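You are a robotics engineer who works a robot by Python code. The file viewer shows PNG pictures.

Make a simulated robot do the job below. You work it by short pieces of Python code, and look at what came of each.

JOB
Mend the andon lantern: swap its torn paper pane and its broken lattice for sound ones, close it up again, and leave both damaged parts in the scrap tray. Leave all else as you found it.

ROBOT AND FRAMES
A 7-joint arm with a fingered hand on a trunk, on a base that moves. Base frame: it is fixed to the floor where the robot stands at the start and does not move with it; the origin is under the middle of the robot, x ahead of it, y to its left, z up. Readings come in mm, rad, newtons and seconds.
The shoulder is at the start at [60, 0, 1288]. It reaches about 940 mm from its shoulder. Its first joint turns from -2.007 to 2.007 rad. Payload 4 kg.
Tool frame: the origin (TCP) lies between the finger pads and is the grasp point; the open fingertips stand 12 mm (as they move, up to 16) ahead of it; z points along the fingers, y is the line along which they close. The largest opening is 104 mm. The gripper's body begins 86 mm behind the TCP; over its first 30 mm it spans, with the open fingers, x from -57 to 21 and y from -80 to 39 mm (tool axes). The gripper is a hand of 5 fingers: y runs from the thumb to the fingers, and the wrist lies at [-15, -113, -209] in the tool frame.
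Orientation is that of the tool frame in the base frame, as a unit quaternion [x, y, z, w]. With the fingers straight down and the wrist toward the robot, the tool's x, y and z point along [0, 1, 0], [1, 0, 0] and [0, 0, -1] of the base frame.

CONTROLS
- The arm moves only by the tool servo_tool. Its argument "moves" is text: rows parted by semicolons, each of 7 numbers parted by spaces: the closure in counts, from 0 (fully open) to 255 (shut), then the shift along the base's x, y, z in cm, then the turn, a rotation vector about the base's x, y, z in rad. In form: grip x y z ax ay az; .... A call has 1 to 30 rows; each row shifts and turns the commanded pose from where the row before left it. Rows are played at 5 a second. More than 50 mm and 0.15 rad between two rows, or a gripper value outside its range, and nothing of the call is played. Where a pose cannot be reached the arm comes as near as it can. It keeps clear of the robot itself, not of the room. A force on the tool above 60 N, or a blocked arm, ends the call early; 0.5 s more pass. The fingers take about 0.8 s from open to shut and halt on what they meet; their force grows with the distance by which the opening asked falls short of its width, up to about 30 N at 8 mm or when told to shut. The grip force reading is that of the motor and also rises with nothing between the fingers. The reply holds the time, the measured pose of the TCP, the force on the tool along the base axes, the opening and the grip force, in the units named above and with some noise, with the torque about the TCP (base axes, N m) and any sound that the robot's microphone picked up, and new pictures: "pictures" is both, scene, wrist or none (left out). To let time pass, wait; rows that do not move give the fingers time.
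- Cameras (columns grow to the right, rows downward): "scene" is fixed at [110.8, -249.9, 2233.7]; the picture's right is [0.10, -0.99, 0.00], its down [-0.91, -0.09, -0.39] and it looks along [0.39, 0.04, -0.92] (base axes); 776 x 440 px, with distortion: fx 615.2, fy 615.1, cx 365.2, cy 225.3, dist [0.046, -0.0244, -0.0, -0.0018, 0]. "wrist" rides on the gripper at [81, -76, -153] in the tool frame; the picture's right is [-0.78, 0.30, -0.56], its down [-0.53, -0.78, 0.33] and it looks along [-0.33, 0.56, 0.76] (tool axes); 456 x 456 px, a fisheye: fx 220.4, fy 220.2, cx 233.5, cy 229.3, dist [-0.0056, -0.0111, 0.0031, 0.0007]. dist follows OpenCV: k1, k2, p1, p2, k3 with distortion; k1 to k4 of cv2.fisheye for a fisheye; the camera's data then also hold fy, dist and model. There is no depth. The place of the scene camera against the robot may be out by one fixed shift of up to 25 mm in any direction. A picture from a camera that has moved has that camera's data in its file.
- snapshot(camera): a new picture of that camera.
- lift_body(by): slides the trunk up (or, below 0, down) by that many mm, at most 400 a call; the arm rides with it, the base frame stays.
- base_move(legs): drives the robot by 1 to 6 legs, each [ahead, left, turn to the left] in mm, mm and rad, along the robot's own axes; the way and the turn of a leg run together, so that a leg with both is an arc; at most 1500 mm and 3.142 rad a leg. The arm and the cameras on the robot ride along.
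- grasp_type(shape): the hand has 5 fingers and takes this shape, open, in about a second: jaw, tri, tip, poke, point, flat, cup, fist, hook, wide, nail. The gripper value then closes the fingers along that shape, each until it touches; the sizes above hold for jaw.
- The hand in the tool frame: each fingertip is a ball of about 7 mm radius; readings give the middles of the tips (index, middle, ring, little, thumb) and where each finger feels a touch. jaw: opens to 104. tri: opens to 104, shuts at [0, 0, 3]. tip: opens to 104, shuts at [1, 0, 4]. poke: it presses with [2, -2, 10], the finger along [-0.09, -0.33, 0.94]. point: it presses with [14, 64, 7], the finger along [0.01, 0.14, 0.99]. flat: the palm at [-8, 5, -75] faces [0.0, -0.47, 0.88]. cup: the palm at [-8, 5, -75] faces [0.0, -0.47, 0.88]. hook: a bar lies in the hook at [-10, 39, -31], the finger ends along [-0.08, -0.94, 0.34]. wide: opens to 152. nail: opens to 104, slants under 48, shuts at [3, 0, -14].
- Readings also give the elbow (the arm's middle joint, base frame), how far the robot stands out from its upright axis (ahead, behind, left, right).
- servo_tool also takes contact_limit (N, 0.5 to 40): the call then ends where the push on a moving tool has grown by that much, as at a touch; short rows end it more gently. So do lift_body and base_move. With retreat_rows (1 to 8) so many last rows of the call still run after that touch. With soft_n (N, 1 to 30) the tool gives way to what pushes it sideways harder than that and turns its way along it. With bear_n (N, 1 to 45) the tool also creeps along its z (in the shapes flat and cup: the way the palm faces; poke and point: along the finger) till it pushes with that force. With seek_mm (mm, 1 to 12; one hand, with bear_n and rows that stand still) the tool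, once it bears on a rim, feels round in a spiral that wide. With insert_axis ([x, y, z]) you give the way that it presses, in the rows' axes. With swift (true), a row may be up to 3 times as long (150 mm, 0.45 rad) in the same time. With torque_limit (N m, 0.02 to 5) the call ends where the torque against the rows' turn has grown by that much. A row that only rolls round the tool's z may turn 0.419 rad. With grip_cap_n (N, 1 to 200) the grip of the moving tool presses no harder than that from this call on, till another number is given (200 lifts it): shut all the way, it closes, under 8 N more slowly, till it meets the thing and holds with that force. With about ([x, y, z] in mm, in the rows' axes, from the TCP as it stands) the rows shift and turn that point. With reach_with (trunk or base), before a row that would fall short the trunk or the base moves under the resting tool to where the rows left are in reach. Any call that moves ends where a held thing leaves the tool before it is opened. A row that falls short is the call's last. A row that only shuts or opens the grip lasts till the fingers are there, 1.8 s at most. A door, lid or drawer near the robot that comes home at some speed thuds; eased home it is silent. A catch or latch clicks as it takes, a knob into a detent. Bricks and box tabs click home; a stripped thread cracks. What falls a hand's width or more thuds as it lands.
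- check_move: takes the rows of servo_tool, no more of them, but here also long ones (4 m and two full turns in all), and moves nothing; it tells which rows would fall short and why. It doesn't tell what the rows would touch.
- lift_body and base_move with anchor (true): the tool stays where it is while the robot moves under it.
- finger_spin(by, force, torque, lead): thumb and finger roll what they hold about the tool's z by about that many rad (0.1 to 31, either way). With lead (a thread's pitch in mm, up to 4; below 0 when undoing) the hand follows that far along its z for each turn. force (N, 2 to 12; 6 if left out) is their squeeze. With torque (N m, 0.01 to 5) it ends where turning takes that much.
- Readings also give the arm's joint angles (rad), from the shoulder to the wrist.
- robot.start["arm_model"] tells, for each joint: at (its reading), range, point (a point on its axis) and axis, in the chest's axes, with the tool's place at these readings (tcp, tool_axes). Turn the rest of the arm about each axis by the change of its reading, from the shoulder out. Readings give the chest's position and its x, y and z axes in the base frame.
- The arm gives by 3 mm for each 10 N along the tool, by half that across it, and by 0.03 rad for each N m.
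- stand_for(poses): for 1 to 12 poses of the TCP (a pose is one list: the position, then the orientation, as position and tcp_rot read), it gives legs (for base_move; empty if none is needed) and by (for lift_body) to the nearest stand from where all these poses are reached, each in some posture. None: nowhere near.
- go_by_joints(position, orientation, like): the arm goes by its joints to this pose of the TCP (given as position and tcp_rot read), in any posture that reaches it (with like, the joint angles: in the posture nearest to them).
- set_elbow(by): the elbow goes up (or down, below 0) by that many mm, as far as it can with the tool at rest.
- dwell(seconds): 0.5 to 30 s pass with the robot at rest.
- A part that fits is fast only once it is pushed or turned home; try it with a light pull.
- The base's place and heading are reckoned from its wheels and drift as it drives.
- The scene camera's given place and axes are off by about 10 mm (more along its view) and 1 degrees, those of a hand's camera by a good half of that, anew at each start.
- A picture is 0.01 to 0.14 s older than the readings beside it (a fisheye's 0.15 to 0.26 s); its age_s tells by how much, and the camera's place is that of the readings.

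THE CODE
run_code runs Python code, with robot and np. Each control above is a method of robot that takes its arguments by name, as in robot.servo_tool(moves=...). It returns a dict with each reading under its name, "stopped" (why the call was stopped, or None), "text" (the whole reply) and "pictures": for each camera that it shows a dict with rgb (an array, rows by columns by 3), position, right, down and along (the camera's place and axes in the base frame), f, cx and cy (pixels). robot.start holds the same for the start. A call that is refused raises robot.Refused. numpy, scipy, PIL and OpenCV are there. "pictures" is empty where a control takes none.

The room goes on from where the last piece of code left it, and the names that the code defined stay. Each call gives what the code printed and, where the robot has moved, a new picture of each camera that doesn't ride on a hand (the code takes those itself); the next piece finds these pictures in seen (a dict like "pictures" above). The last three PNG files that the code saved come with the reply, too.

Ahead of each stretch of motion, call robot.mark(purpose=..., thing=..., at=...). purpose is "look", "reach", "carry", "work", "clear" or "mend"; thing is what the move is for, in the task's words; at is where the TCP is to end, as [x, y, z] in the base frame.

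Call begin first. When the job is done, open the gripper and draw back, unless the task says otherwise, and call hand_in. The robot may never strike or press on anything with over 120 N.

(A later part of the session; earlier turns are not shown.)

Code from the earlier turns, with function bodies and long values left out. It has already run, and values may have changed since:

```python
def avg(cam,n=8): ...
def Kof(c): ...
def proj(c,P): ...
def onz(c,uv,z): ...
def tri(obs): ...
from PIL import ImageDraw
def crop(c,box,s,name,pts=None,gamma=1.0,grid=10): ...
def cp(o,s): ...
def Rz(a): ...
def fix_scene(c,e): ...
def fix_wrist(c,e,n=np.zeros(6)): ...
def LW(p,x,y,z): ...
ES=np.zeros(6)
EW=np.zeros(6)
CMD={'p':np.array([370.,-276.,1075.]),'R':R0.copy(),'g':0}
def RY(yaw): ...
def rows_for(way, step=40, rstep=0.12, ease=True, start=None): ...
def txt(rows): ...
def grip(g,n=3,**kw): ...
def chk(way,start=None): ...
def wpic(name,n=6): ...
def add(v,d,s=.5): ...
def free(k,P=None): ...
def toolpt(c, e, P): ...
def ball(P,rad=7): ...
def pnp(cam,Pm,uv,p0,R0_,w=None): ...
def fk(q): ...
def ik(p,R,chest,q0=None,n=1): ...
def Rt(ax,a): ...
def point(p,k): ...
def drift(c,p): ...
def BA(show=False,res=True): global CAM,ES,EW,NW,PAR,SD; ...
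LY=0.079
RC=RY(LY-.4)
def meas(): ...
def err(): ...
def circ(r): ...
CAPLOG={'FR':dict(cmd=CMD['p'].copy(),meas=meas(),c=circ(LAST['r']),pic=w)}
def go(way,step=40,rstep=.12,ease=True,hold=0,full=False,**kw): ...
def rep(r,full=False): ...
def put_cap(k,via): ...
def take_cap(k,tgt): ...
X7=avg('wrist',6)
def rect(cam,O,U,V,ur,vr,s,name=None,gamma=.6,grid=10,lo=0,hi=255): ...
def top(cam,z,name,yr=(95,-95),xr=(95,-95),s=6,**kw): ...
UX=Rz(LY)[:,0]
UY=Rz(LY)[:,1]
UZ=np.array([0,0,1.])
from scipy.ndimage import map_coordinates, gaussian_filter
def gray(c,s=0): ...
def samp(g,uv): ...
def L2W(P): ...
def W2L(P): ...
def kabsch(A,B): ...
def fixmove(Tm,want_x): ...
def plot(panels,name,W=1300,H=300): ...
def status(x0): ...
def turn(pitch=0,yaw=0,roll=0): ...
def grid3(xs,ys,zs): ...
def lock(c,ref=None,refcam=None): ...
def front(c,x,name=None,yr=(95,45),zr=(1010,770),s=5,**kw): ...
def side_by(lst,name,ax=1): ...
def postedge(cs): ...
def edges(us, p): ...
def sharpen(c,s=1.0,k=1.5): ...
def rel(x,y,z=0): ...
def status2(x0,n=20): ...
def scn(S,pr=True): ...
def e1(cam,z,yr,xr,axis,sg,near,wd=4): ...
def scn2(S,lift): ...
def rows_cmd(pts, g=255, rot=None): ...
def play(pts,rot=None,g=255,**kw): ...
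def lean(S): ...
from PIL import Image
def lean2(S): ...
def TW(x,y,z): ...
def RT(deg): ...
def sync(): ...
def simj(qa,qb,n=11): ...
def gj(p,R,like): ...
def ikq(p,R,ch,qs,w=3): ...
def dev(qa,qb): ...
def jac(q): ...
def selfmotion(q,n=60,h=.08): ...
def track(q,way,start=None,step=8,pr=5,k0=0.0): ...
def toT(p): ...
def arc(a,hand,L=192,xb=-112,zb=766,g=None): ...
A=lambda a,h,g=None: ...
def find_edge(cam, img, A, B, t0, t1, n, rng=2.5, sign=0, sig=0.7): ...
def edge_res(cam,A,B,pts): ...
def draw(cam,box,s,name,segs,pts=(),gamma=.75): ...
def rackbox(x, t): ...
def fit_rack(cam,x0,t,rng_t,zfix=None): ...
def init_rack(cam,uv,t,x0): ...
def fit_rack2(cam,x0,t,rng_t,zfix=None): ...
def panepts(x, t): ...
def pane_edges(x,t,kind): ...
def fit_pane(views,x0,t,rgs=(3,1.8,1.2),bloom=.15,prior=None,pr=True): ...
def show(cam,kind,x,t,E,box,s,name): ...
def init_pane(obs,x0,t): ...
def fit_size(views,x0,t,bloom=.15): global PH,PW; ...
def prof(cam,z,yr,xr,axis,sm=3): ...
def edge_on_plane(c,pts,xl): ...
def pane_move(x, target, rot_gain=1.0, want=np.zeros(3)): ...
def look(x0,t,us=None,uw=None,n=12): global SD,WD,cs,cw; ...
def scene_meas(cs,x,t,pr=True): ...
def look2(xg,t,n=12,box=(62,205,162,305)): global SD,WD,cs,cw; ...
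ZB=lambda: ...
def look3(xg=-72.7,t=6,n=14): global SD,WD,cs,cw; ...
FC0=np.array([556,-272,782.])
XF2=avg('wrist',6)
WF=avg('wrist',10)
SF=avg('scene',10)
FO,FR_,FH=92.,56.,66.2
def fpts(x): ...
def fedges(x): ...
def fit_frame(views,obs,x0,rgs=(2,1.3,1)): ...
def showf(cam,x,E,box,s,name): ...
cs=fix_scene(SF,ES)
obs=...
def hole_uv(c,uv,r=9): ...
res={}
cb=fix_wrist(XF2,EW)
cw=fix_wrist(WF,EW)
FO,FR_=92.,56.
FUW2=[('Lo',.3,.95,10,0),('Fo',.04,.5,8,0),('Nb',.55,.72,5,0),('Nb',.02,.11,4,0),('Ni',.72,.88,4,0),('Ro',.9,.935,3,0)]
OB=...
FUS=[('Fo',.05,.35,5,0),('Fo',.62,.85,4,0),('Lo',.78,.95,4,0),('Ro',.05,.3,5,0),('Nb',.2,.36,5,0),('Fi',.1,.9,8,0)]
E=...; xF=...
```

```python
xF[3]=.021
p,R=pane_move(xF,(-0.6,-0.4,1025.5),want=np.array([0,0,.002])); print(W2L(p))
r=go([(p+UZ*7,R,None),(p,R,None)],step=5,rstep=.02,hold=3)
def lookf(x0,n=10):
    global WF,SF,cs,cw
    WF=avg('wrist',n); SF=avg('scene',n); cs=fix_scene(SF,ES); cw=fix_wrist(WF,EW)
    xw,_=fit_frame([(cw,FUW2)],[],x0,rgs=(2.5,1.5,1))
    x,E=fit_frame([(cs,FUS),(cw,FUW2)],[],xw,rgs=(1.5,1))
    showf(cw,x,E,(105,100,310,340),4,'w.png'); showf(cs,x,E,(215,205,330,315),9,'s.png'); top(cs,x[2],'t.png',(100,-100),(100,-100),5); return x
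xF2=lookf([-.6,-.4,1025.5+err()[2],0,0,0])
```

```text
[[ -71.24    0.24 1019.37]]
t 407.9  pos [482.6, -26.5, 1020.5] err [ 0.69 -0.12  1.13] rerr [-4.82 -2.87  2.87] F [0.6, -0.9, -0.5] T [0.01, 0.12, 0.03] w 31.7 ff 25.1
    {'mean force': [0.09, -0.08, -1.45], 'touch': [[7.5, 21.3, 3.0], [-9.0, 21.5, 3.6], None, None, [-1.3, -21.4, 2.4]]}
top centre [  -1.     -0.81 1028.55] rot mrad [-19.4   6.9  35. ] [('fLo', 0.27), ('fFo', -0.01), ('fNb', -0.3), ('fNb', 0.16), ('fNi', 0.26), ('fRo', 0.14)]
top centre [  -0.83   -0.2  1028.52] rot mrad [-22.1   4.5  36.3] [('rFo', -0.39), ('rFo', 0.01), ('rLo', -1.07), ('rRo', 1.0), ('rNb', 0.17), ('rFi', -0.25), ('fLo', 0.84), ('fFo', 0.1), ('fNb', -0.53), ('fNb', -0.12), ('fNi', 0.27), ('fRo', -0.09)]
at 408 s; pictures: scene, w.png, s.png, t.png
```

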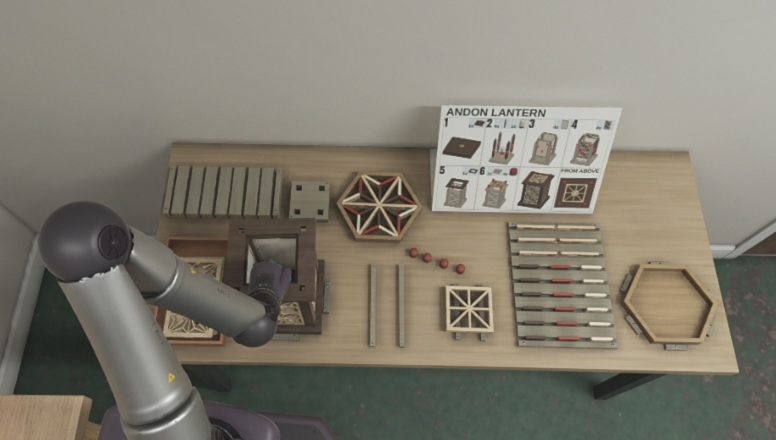

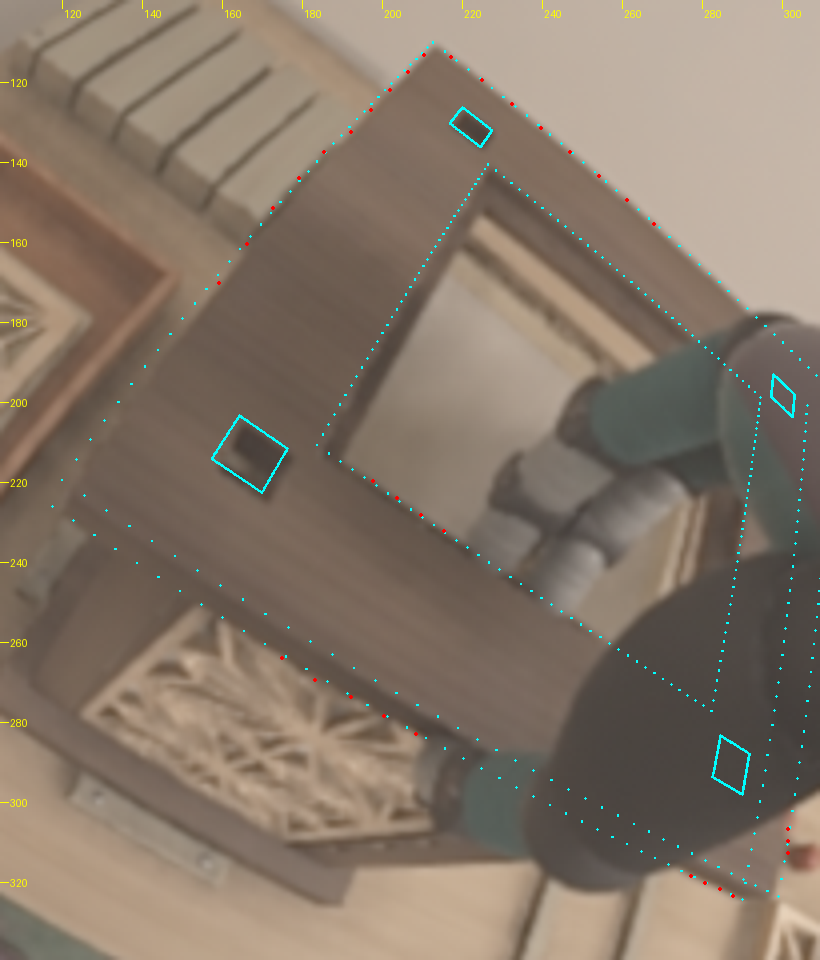

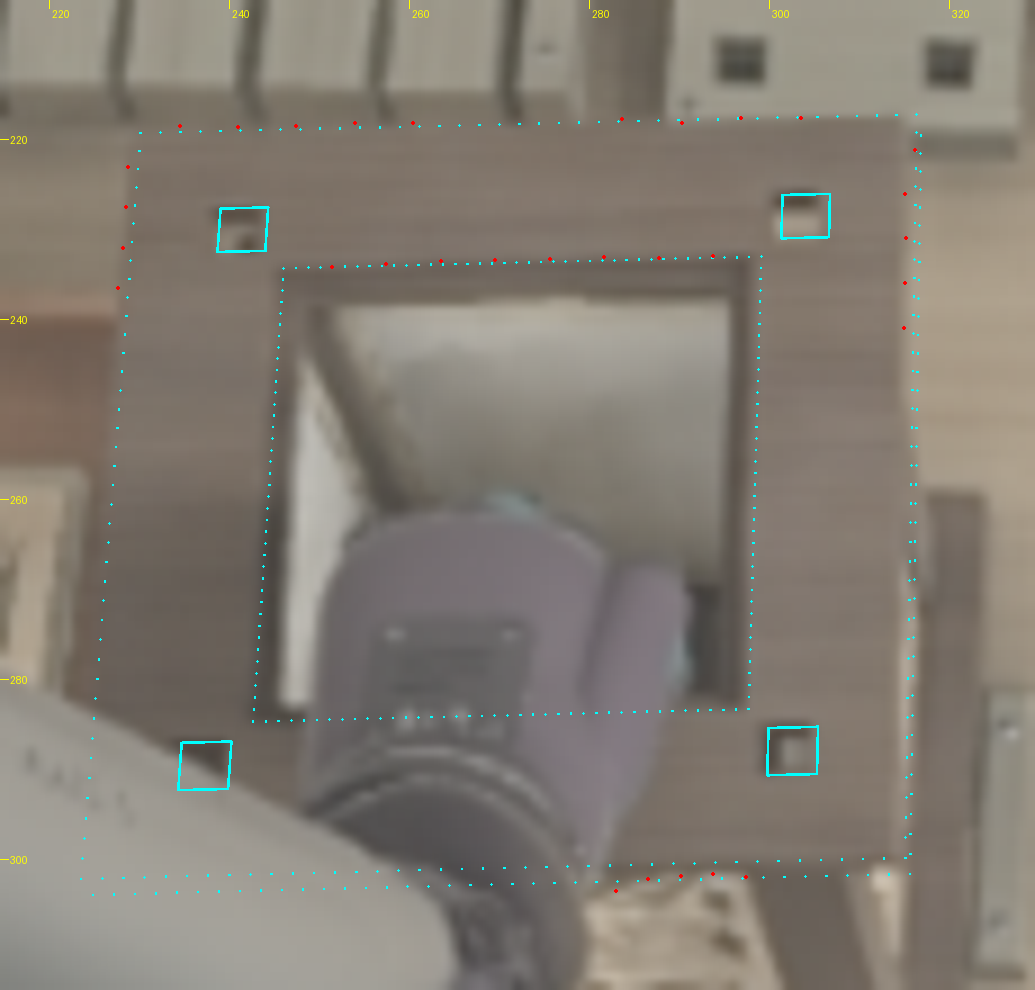

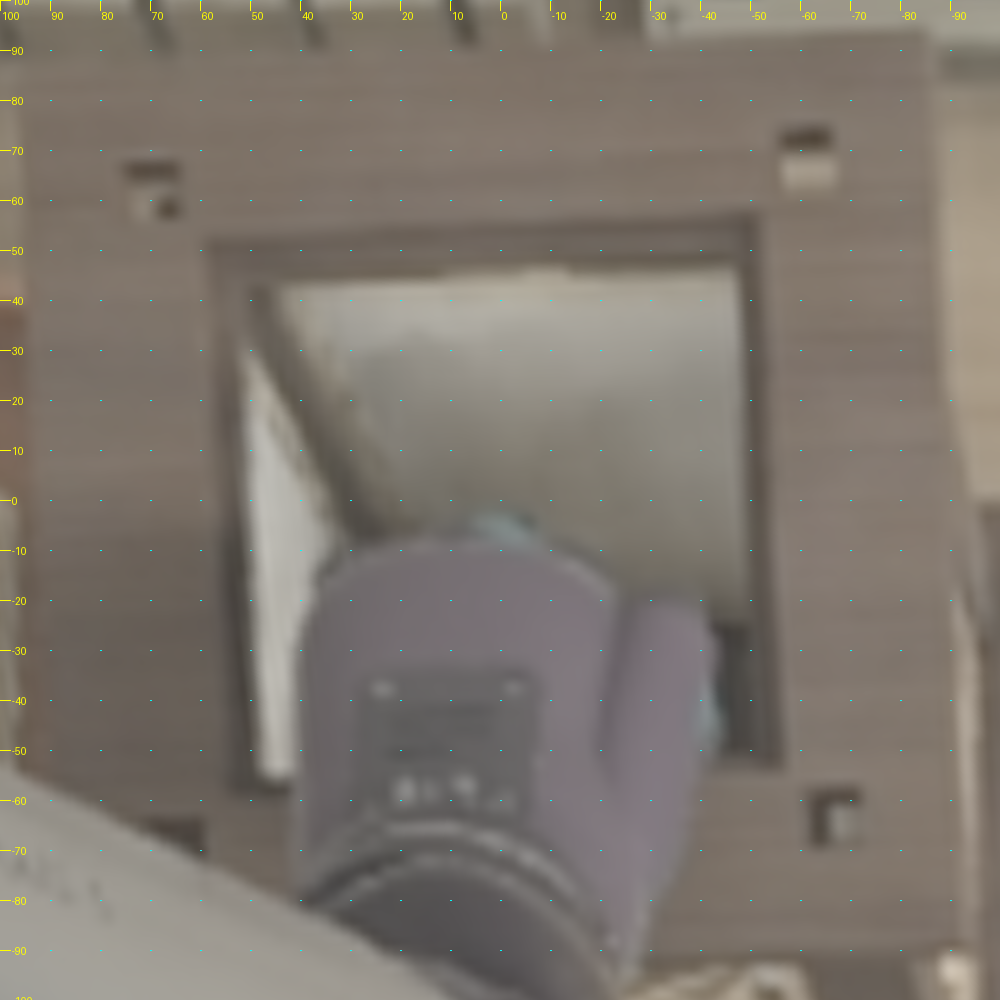

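```python
def holes_scene(S,z):
    c=fix_scene(S,ES); o={}
    for nm,yr,xr,ax in (('Fo_L',(85,60),(100,80),'x'),('Fo_R',(-35,-80),(102,82),'x'),('Fi_L',(45,30),(64,46),'x'),('Fi_R',(-30,-45),(64,46),'x'),('Ro_f',(-80,-100),(80,50),'y'),('Ro_m',(-80,-100),(40,10),'y'),('Lo',(105,85),(80,55),'y')):
        u,p=prof(c,z,yr,xr,ax); g=np.abs(np.gradient(gaussian_filter(p,4),u)); g[:6]=0; g[-6:]=0; o[nm]=round(float(u[np.argmax(g)]),1)
    return o
print(holes_scene(SF,1027))
import time
for i in range(3):
    r=robot.dwell(seconds=1.0); S=avg('scene',4); print(r['time_s'],holes_scene(S,1027),r['fingertips'][0],r['fingertips'][1],r['fingertips'][4])
```

```text
{'Fo_L': 99.0, 'Fo_R': 94.5, 'Fi_L': 54.4, 'Fi_R': 47.0, 'Ro_f': -87.5, 'Ro_m': -89.1, 'Lo': 96.2}
408.9 {'Fo_L': 99.0, 'Fo_R': 94.5, 'Fi_L': 54.6, 'Fi_R': 47.0, 'Ro_f': -87.6, 'Ro_m': -89.2, 'Lo': 96.2} [7.9, 24.7, 3.6] [-9.6, 25.5, 3.7] [-1.0, -25.1, 2.4]
409.9 {'Fo_L': 99.0, 'Fo_R': 94.5, 'Fi_L': 54.6, 'Fi_R': 47.0, 'Ro_f': -87.6, 'Ro_m': -89.2, 'Lo': 96.2} [7.9, 24.7, 3.6] [-9.6, 25.5, 3.7] [-1.0, -25.1, 2.4]
410.9 {'Fo_L': 99.0, 'Fo_R': 94.5, 'Fi_L': 54.6, 'Fi_R': 47.0, 'Ro_f': -87.6, 'Ro_m': -89.2, 'Lo': 96.2} [7.9, 24.7, 3.6] [-9.6, 25.5, 3.7] [-1.0, -25.1, 2.4]
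at 411 s; pictures: scene
```

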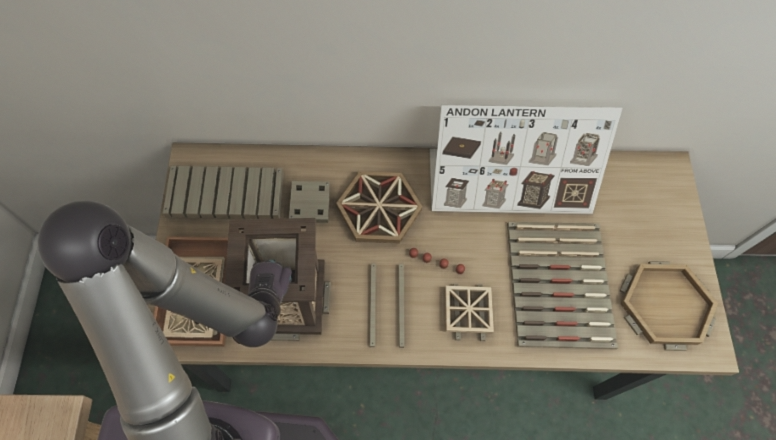

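```python
xF2=np.array([-0.1,1.7,1027.5,0,.005,.043])
p,R=pane_move(xF2,(-0.6,-0.4,1025.5),want=np.array([0,0,.002])); print(W2L(p),W2L(meas()))
p=p-err()*.7
r=go([(p,R,None)],step=2,rstep=.008,hold=4)
def lookf2(z,n=10):
    global WF,SF,cs,cw
    WF=avg('wrist',n); SF=avg('scene',n); cs=fix_scene(SF,ES); cw=fix_wrist(WF,EW)
    top(cs,z,'t.png',(100,-100),(100,-100),6,gamma=.8,lo=30,hi=170); crop(WF,(105,95,310,340),4,'w.png',gamma=.6,grid=10)
lookf2(1025.5)
```

```text
[[ -71.03    0.86 1018.15]] [[ -70.56    0.07 1020.5 ]]
t 413.4  pos [483.6, -26.3, 1018.0] err [ 2.02 -0.63  0.64] rerr [-5.71 -2.43  5.66] F [0.1, 0.0, -1.6] T [-0.02, 0.12, -0.02] w 31.7 ff 24.6
    {'mean force': [0.31, -0.47, -1.39], 'touch': [[9.6, 19.9, 4.0], [-9.1, 21.6, 4.2], None, None, [0.0, -22.4, 3.5]]}
at 413 s; pictures: scene, t.png, w.png
```

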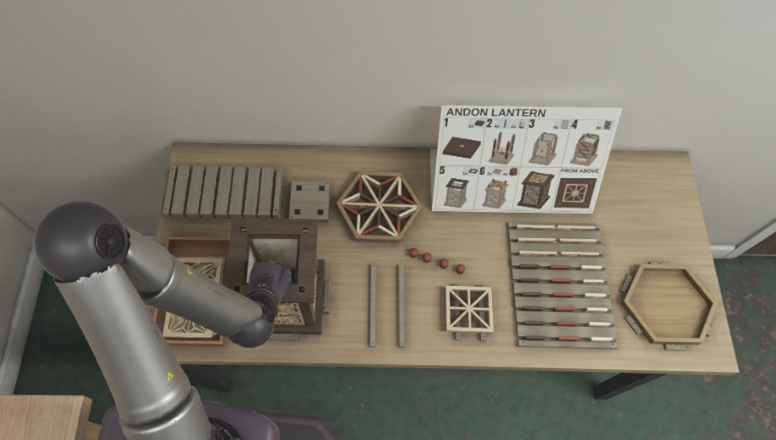

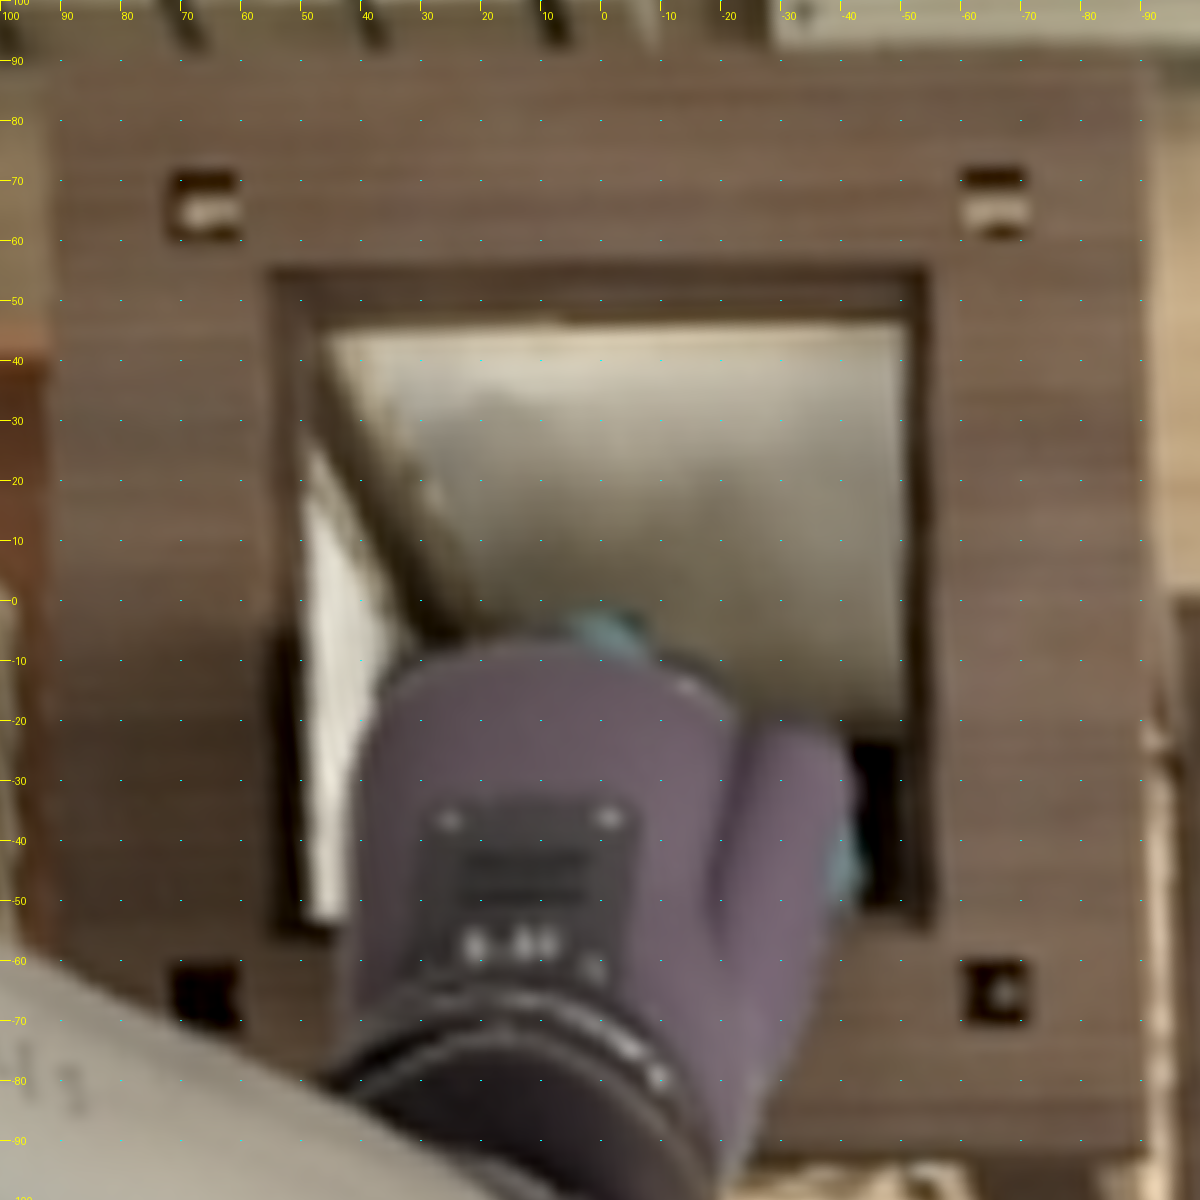

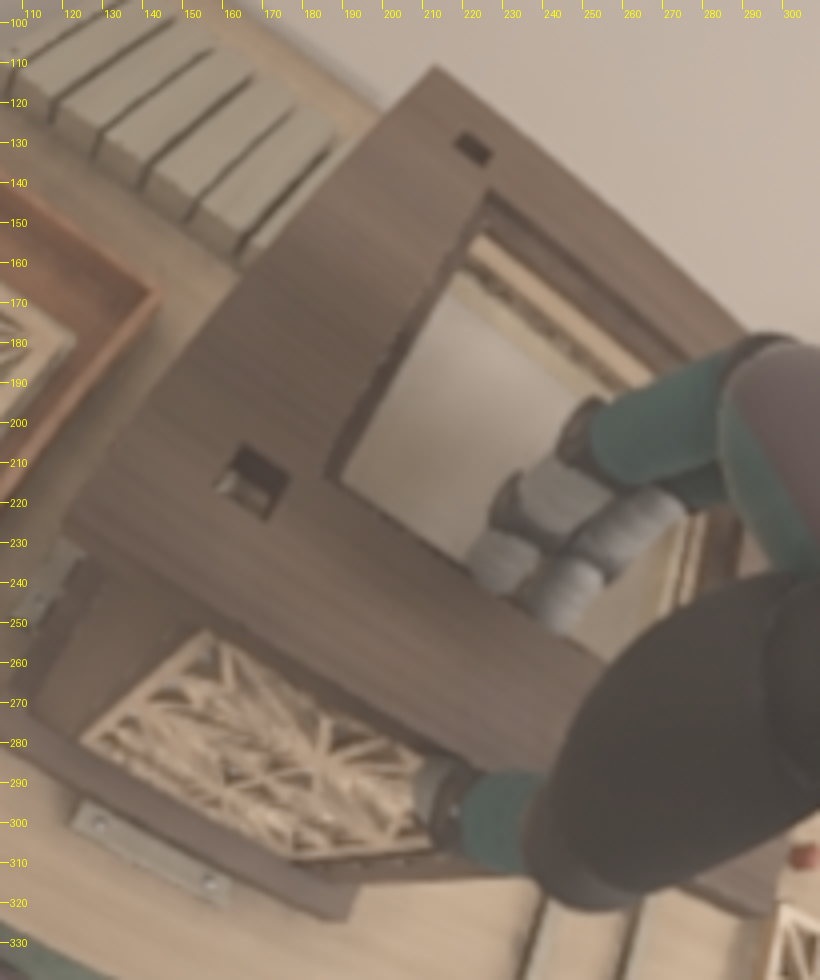

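```python
p=CMD['p']-UX*1.2-UY*.7
r=go([(p-UZ*1,None,None),(p-UZ*14,None,None)],step=2,hold=4,contact_limit=2.5); print(r['touch'])
lookf2(1024+meas()[2]-1018)
```

```text
t 416.4  pos [480.6, -27.2, 1004.9] err [ 0.16 -0.74  1.54] rerr [-5.71 -2.43  5.66] F [-0.4, -0.2, -1.3] T [-0.01, 0.11, 0.04] w 31.7 ff 25.0
    {'mean force': [0.03, -0.2, -1.52], 'touch': [[9.1, 19.6, 3.6], [-9.3, 19.8, 4.1], None, None, [0.4, -22.2, 3.5]]}
[[9.1, 19.6, 3.6], [-9.3, 19.8, 4.1], None, None, [0.4, -22.2, 3.5]]
at 416 s; pictures: scene, t.png, w.png
```

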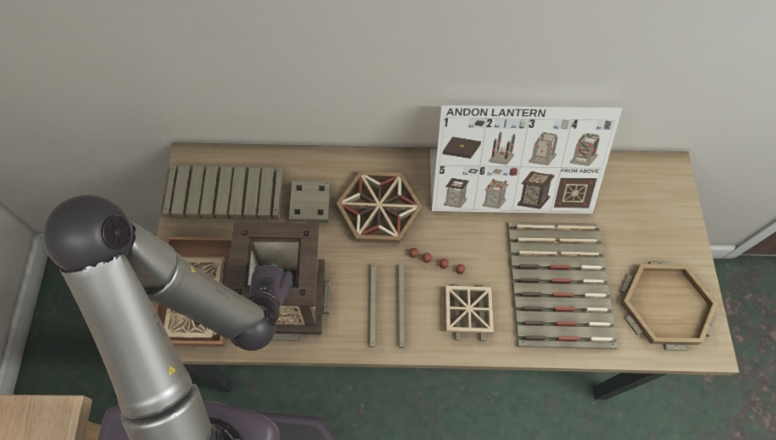

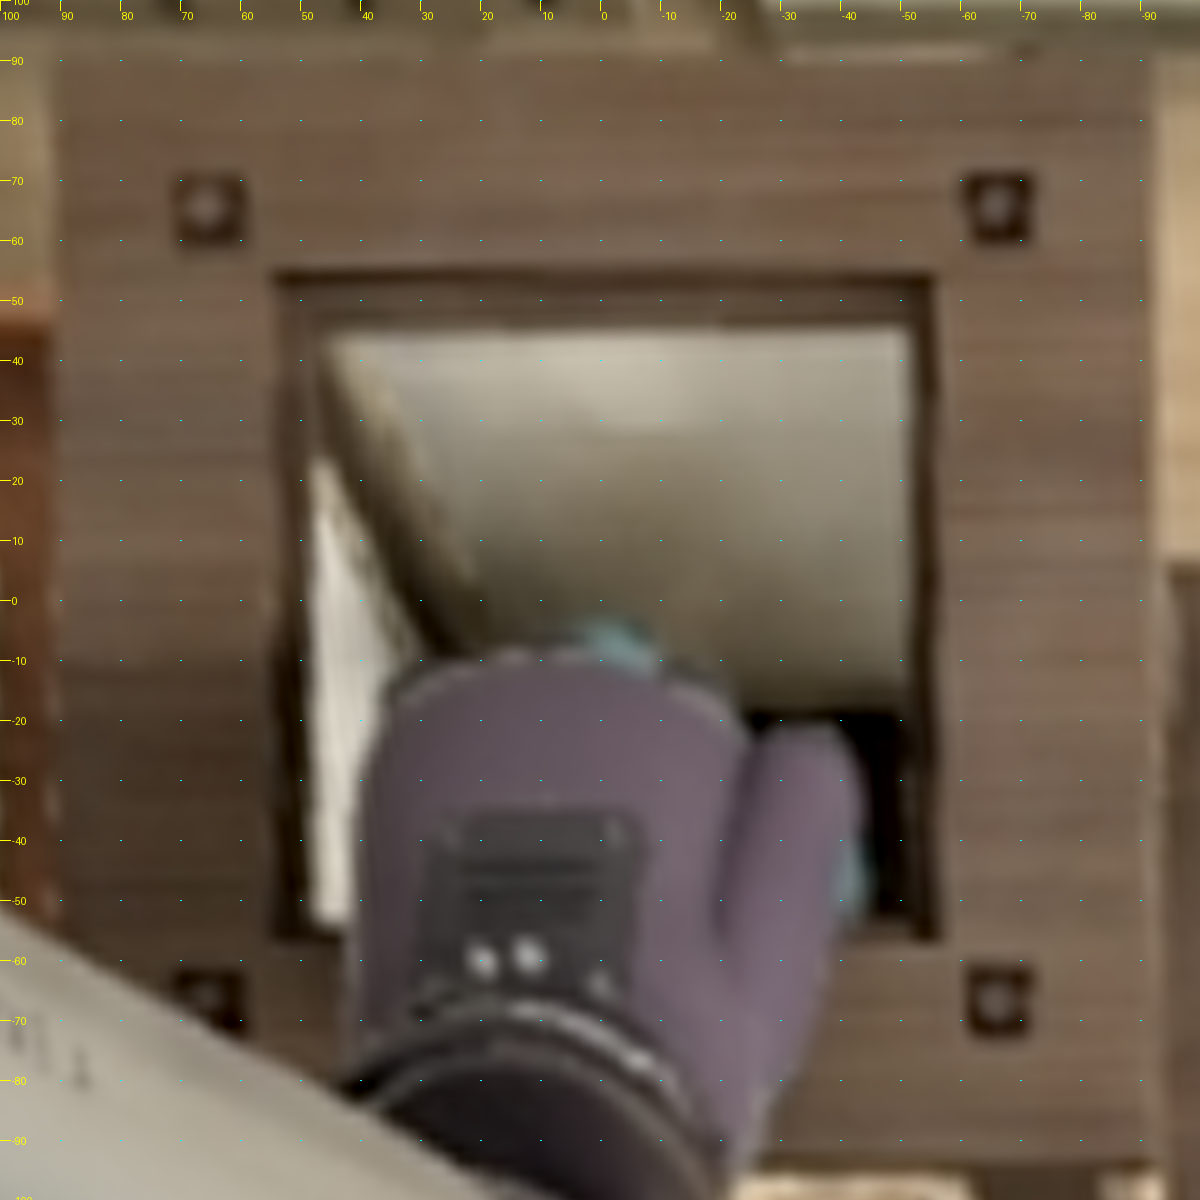

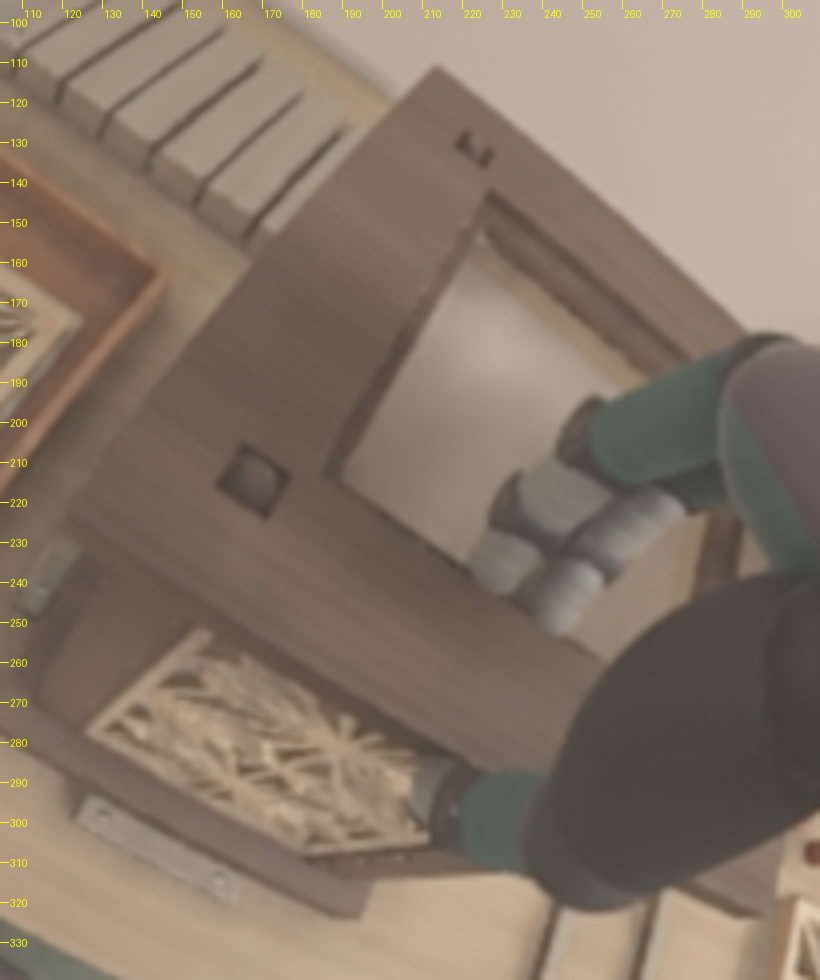

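```python
r=go([(CMD['p']-UZ*13,None,None)],step=2,hold=3,contact_limit=4); print(r['touch'])
r=robot.dwell(seconds=.5); rep(r)
lookf2(999.5)
```

```text
t 418.6 STOP stopped in row 8: the force on the tool changed by as much as was aske pos [481.1, -25.4, 994.9] err [0.66 1.06 0.  ] rerr [-5.83  0.45  6.99] F [0.3, 0.4, -0.1] T [0.02, 0.12, 0.03] w 31.9 ff 25.2
    {'touch': [[9.4, 19.7, 3.5], [-9.3, 20.2, 3.9], None, None, [1.1, -22.7, 2.5]]}
[[9.4, 19.7, 3.5], [-9.3, 20.2, 3.9], None, None, [1.1, -22.7, 2.5]]
t 419.1  pos [481.1, -25.4, 994.9] err [0.66 1.06 0.  ] rerr [-5.83  0.45  6.99] F [0.4, 0.5, -0.1] T [0.01, 0.12, 0.04] w 31.9 ff 24.7
    {'mean force': [-0.53, 0.75, -0.36], 'touch': [[9.3, 20.2, 3.8], [-8.3, 19.9, 4.0], None, None, [1.4, -22.6, 2.8]]}
at 419 s; pictures: scene, t.png, w.png
```

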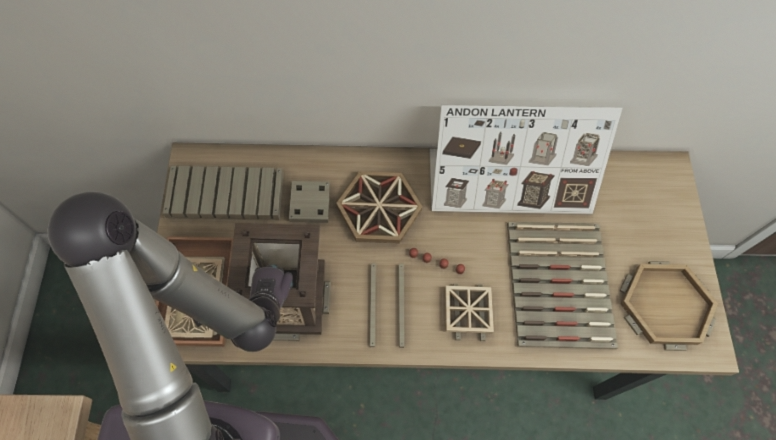

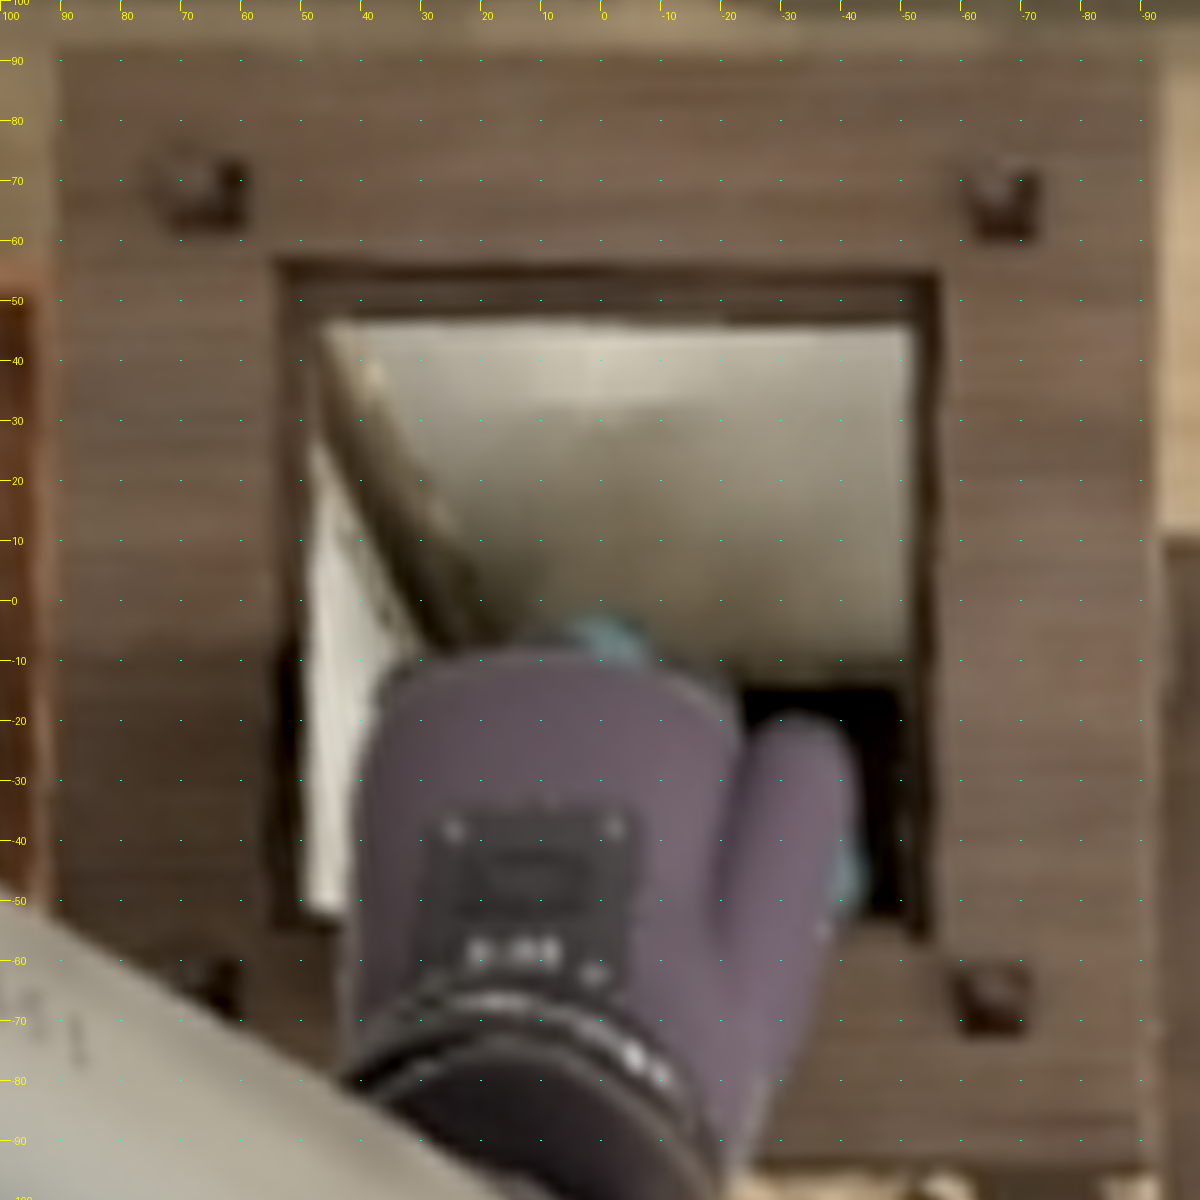

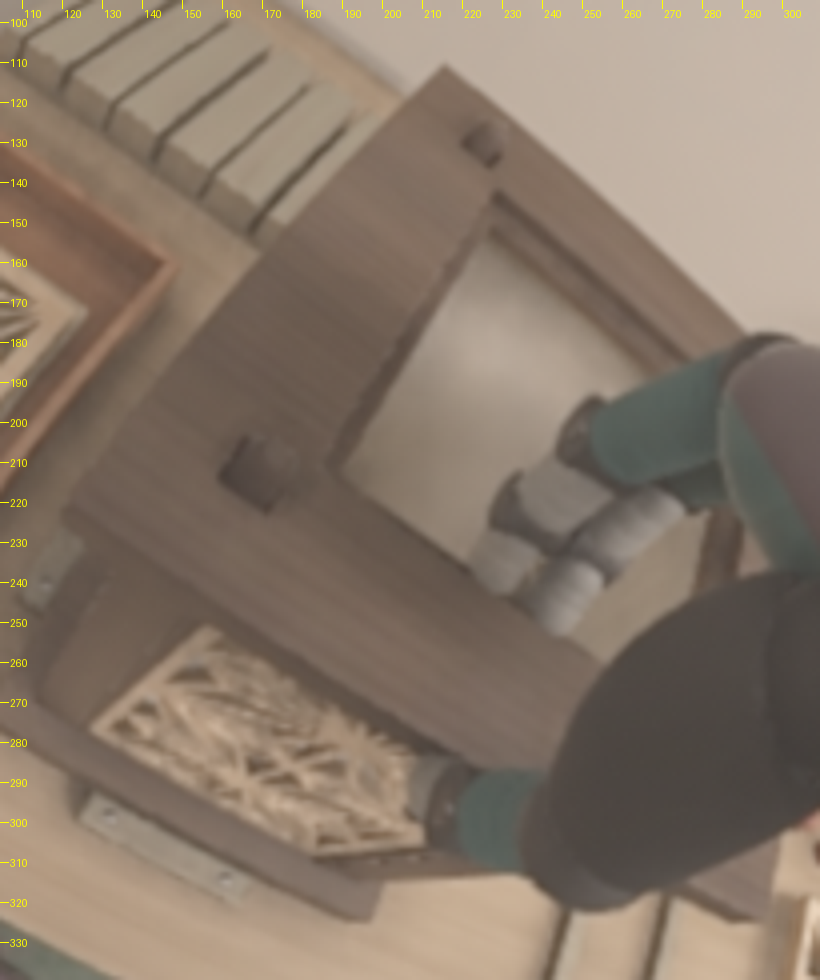

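```python
robot.mark(purpose='clear',thing='top frame',at=list(CMD['p']+UZ*45))
p=CMD['p'].copy(); r=grip(115,n=2)
# caps on the table, from the scene camera
def red_blobs(c,z,O,ur,vr):
    img,us,vs=rect(c,np.r_[O,z],[0,1,0],[1,0,0],ur,vr,4); m=(img[...,0]-img[...,1])>28
    from scipy.ndimage import label
    L,n=label(m); out=[]
    for i in range(1,n+1):
        a=L==i
        if a.sum()>1500: out.append((O[0]+vs[np.nonzero(a)[0]].mean(),O[1]+us[np.nonzero(a)[1]].mean(),a.sum()/16))
    return np.array(out)
S=avg('scene',6); print(red_blobs(fix_scene(S,ES),773,[683,-387],(90,-90),(45,-45)))
CT={}
for k,v in CAPLOG.items():
    c=v.get('putc',(np.array([-3.5,2.5]),))[0]; CT[k]=(v['put']+RC@np.r_[c,0])[:2]
print(CT)
robot.mark(purpose='reach',thing='red cap',at=[*CT['FR'],775.5])
r=go([(p+UZ*45,None,None),(np.array([580,-215,1045]),RY(LY-.2),140),(np.r_[CT['FR']+[-6,6],880],RC,150),(np.r_[CT['FR'],812],RC,150)],step=35,hold=1); print(r['joint angles'])
W=avg('wrist',6); S=avg('scene',8); SFR=S
crop(W,(150,190,300,340),7,'w.png',gamma=.7); top(fix_scene(S,ES),999.5,'t.png',(100,-100),(100,-100),5,gamma=.8,lo=30,hi=170); crop(CAPLOG['FR']['pic'],(150,190,300,340),7,'z.png',gamma=.7)
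```

```text
t 420.8  pos [481.9, -26.2, 994.3] err [ 1.46  0.26 -0.6 ] rerr [-8.55 -2.48  6.96] F [0.3, 0.1, 0.0] T [-0.02, 0.01, -0.01] w 58.2 ff 0.0
    {'mean force': [0.03, -0.03, -0.01]}
   tips [[8.5, 35.1, 3.3], [-7.4, 36.4, 3.8], [-25.2, -7.1, -56.1], [-35.6, -8.4, -62.6], [-0.5, -37.1, 3.1]]
[[ 698.52 -328.26  457.  ]
 [ 689.21 -363.13  455.12]
 [ 677.93 -406.44  465.69]
 [ 667.1  -448.08  458.06]]
{'FR': array([ 697.87, -326.41]), 'NR': array([ 688.01, -364.38]), 'FL': array([ 679.23, -408.06]), 'NL': array([ 664.78, -449.28])}
t 425.4  pos [698.1, -326.7, 811.7] err [ 0.23 -0.29 -0.3 ] rerr [-4.41 -0.72  0.  ] F [0.5, 0.7, -0.5] T [-0.03, 0.01, 0.02] w 44.1 ff 0.0
[0.325, 1.562, -0.497, 1.089, -1.082, -0.447, 1.347]
at 425 s; pictures: scene, w.png, t.png, z.png
```

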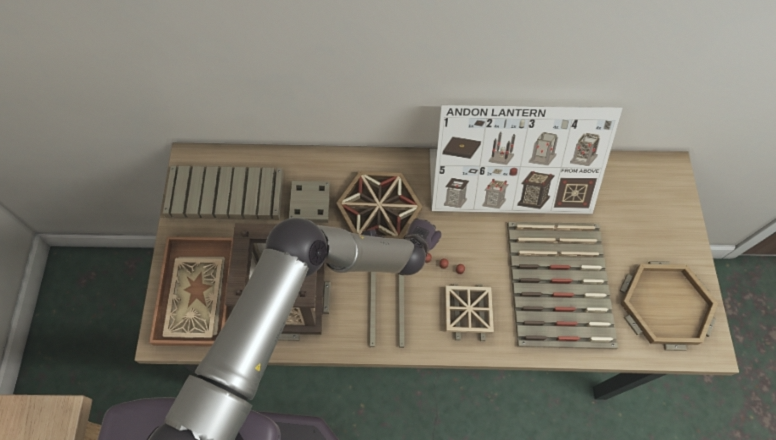

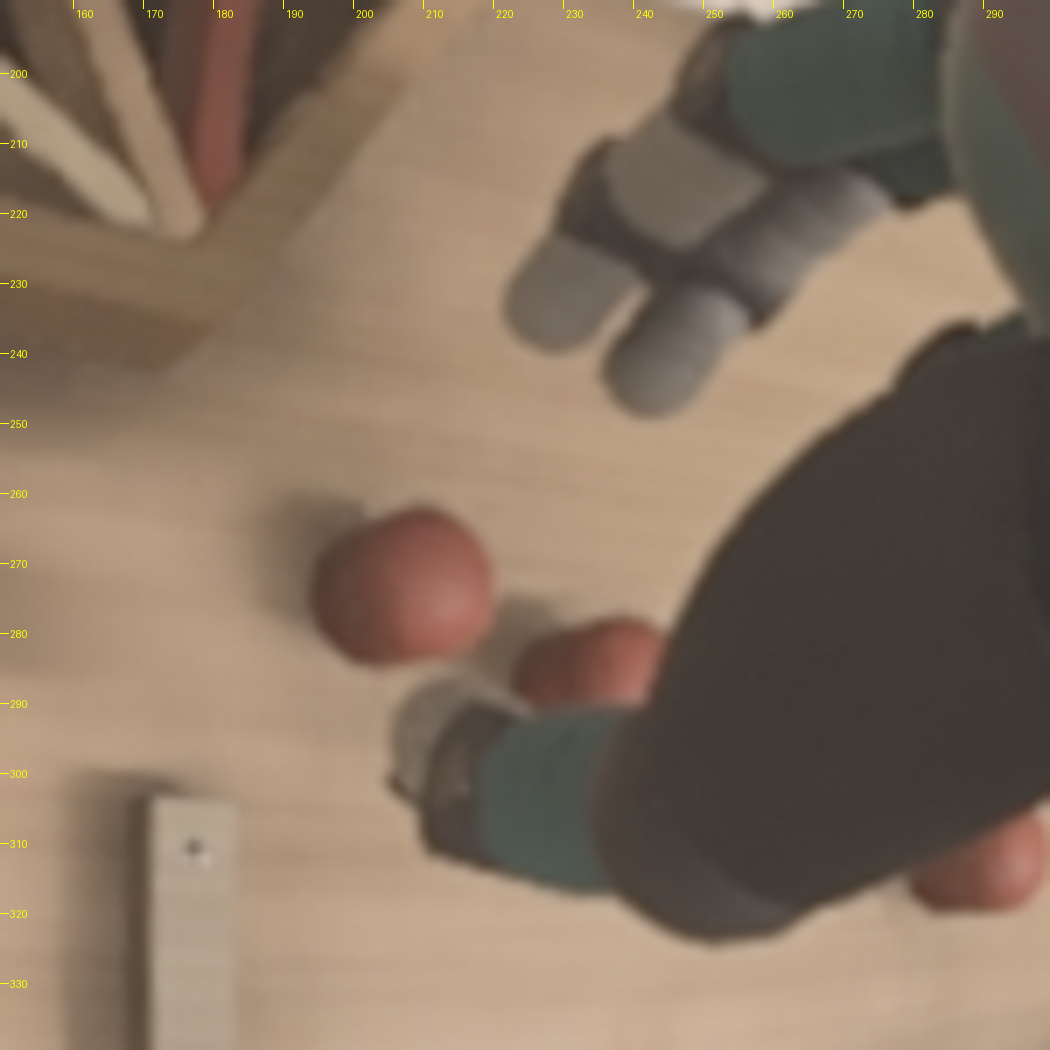

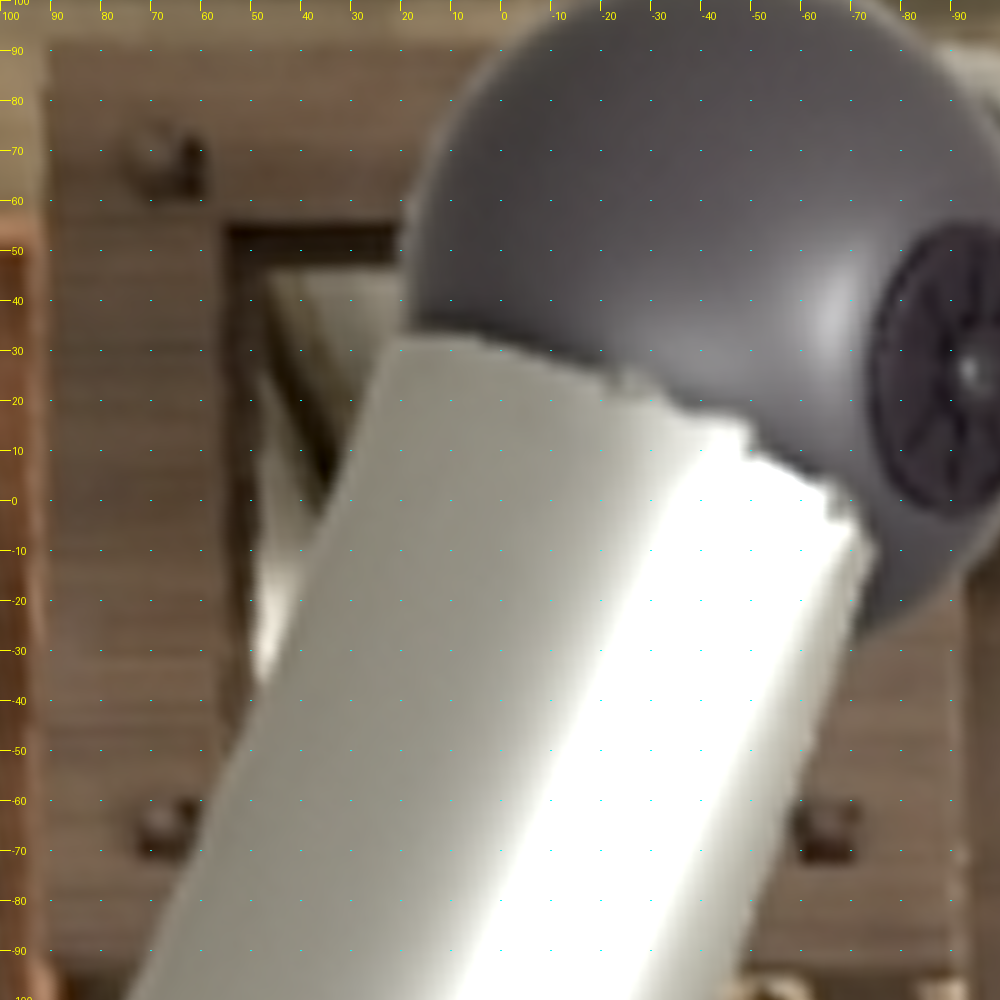

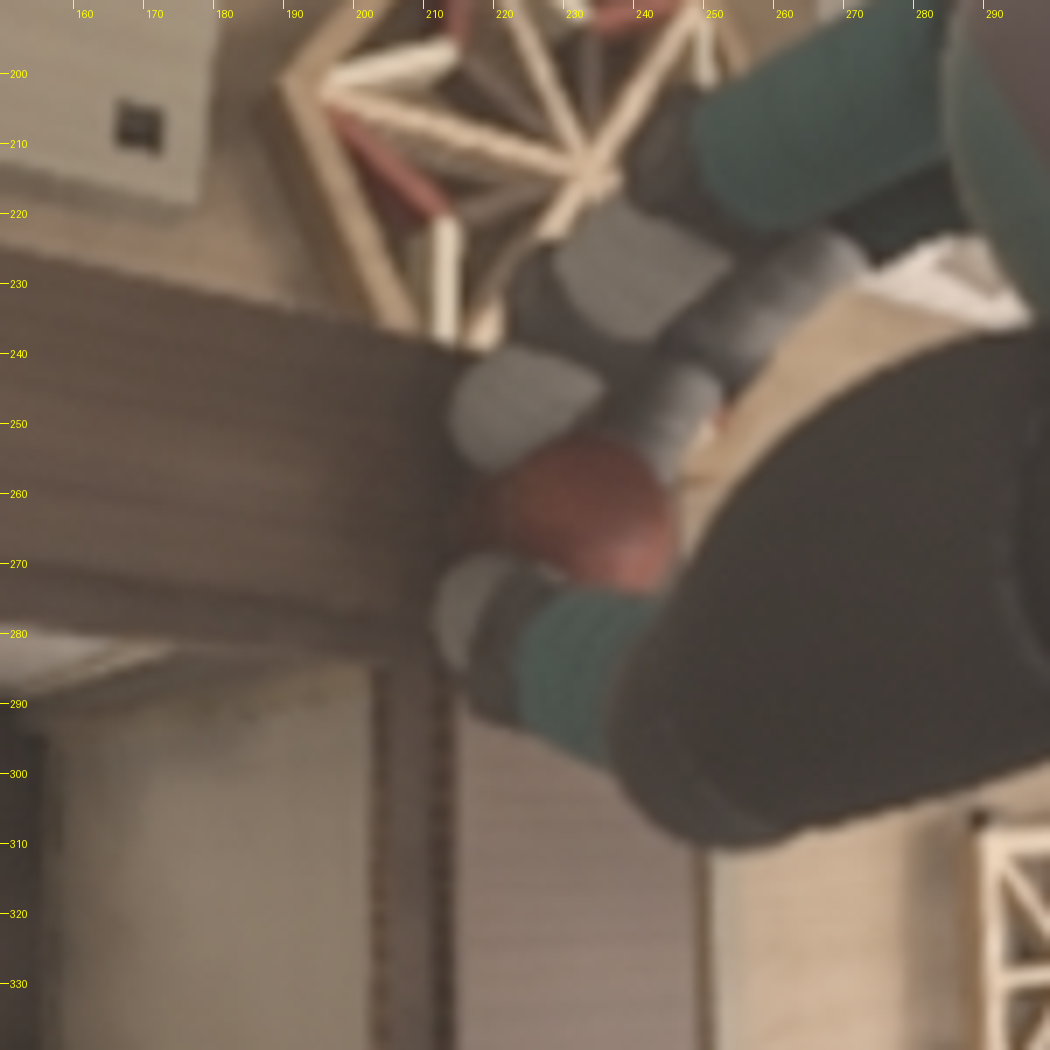

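```python
import inspect
for k in CAPLOG:
    print(k,{kk:(np.round(v,1).tolist() if isinstance(v,np.ndarray) else (v if not isinstance(v,dict) else '...')) for kk,v in CAPLOG[k].items() if kk in('cmd','meas','c','P','put','putcmd','putc')})
W=avg('wrist',6); S=avg('scene',6)
Wf=fix_wrist(W,EW)
pp=proj(Wf,[[*CT['FR'],z] for z in (761,772,783)])
print(pp)
a=Image.fromarray(W['rgb'].astype(np.uint8)).resize((912,912),Image.BICUBIC); d=ImageDraw.Draw(a)
for u,v in pp: d.ellipse([2*u-2,2*v-2,2*u+3,2*v+3],outline=(0,255,255))
a.save('w.png')
Image.fromarray(np.hstack([CAPLOG['NR']['pic']['rgb'],CAPLOG['NR']['putpic']['rgb']]).astype(np.uint8)).resize((1368,684),Image.BICUBIC).save('old.png')
Image.fromarray(S['rgb'].astype(np.uint8)).resize((1552,880),Image.BICUBIC).save('s.png')
```

```text
FR {'cmd': [625.3, -81.4, 1012.5], 'meas': [622.6, -81.3, 1012.0], 'c': (array([-2.8 ,  2.27]), np.float64(15.466412281593113), np.float64(3.6333333333333333)), 'put': [696.6, -322.3, 771.6]}
NR {'cmd': [494.2, -96.2, 1012.3], 'meas': [491.5, -95.4, 1012.2], 'c': (array([1.65, 0.85]), np.float64(15.76277370820856), np.float64(3.6666666666666665)), 'P': [492.8, -94.1, 1012.2], 'put': [687.3, -366.4, 772.7], 'putcmd': [690.0, -367.0, 772.7], 'putc': (array([2.14, 0.04]), np.float64(15.021331624357261), np.float64(3.766666666666667))}
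FL {'cmd': [616.6, 46.3, 1012.3], 'meas': [612.9, 47.7, 1012.1], 'c': (array([ 0.87, -0.12]), np.float64(17.69341115145922), np.float64(3.8000000000000003)), 'P': [613.1, 48.6, 1012.1], 'put': [679.1, -409.1, 772.2], 'putcmd': [680.0, -409.0, 772.2], 'putc': (array([ 1.03, -0.2 ]), np.float64(15.55204202439175), np.float64(3.4666666666666663))}
NL {'cmd': [483.7, 35.0, 1013.0], 'meas': [480.2, 37.8, 1013.3], 'c': (array([ 0.93, -0.65]), np.float64(15.966577570106622), np.float64(3.5)), 'P': [479.9, 38.9, 1013.3], 'put': [666.3, -450.5, 773.1], 'putcmd': [670.0, -451.0, 773.1], 'putc': (array([ 0.68, -1.83]), np.float64(14.792148590037634), np.float64(3.0666666666666664))}
[[201.49 275.05]
 [206.45 273.38]
 [211.86 271.53]]
at 425 s; pictures: w.png, old.png, s.png
```

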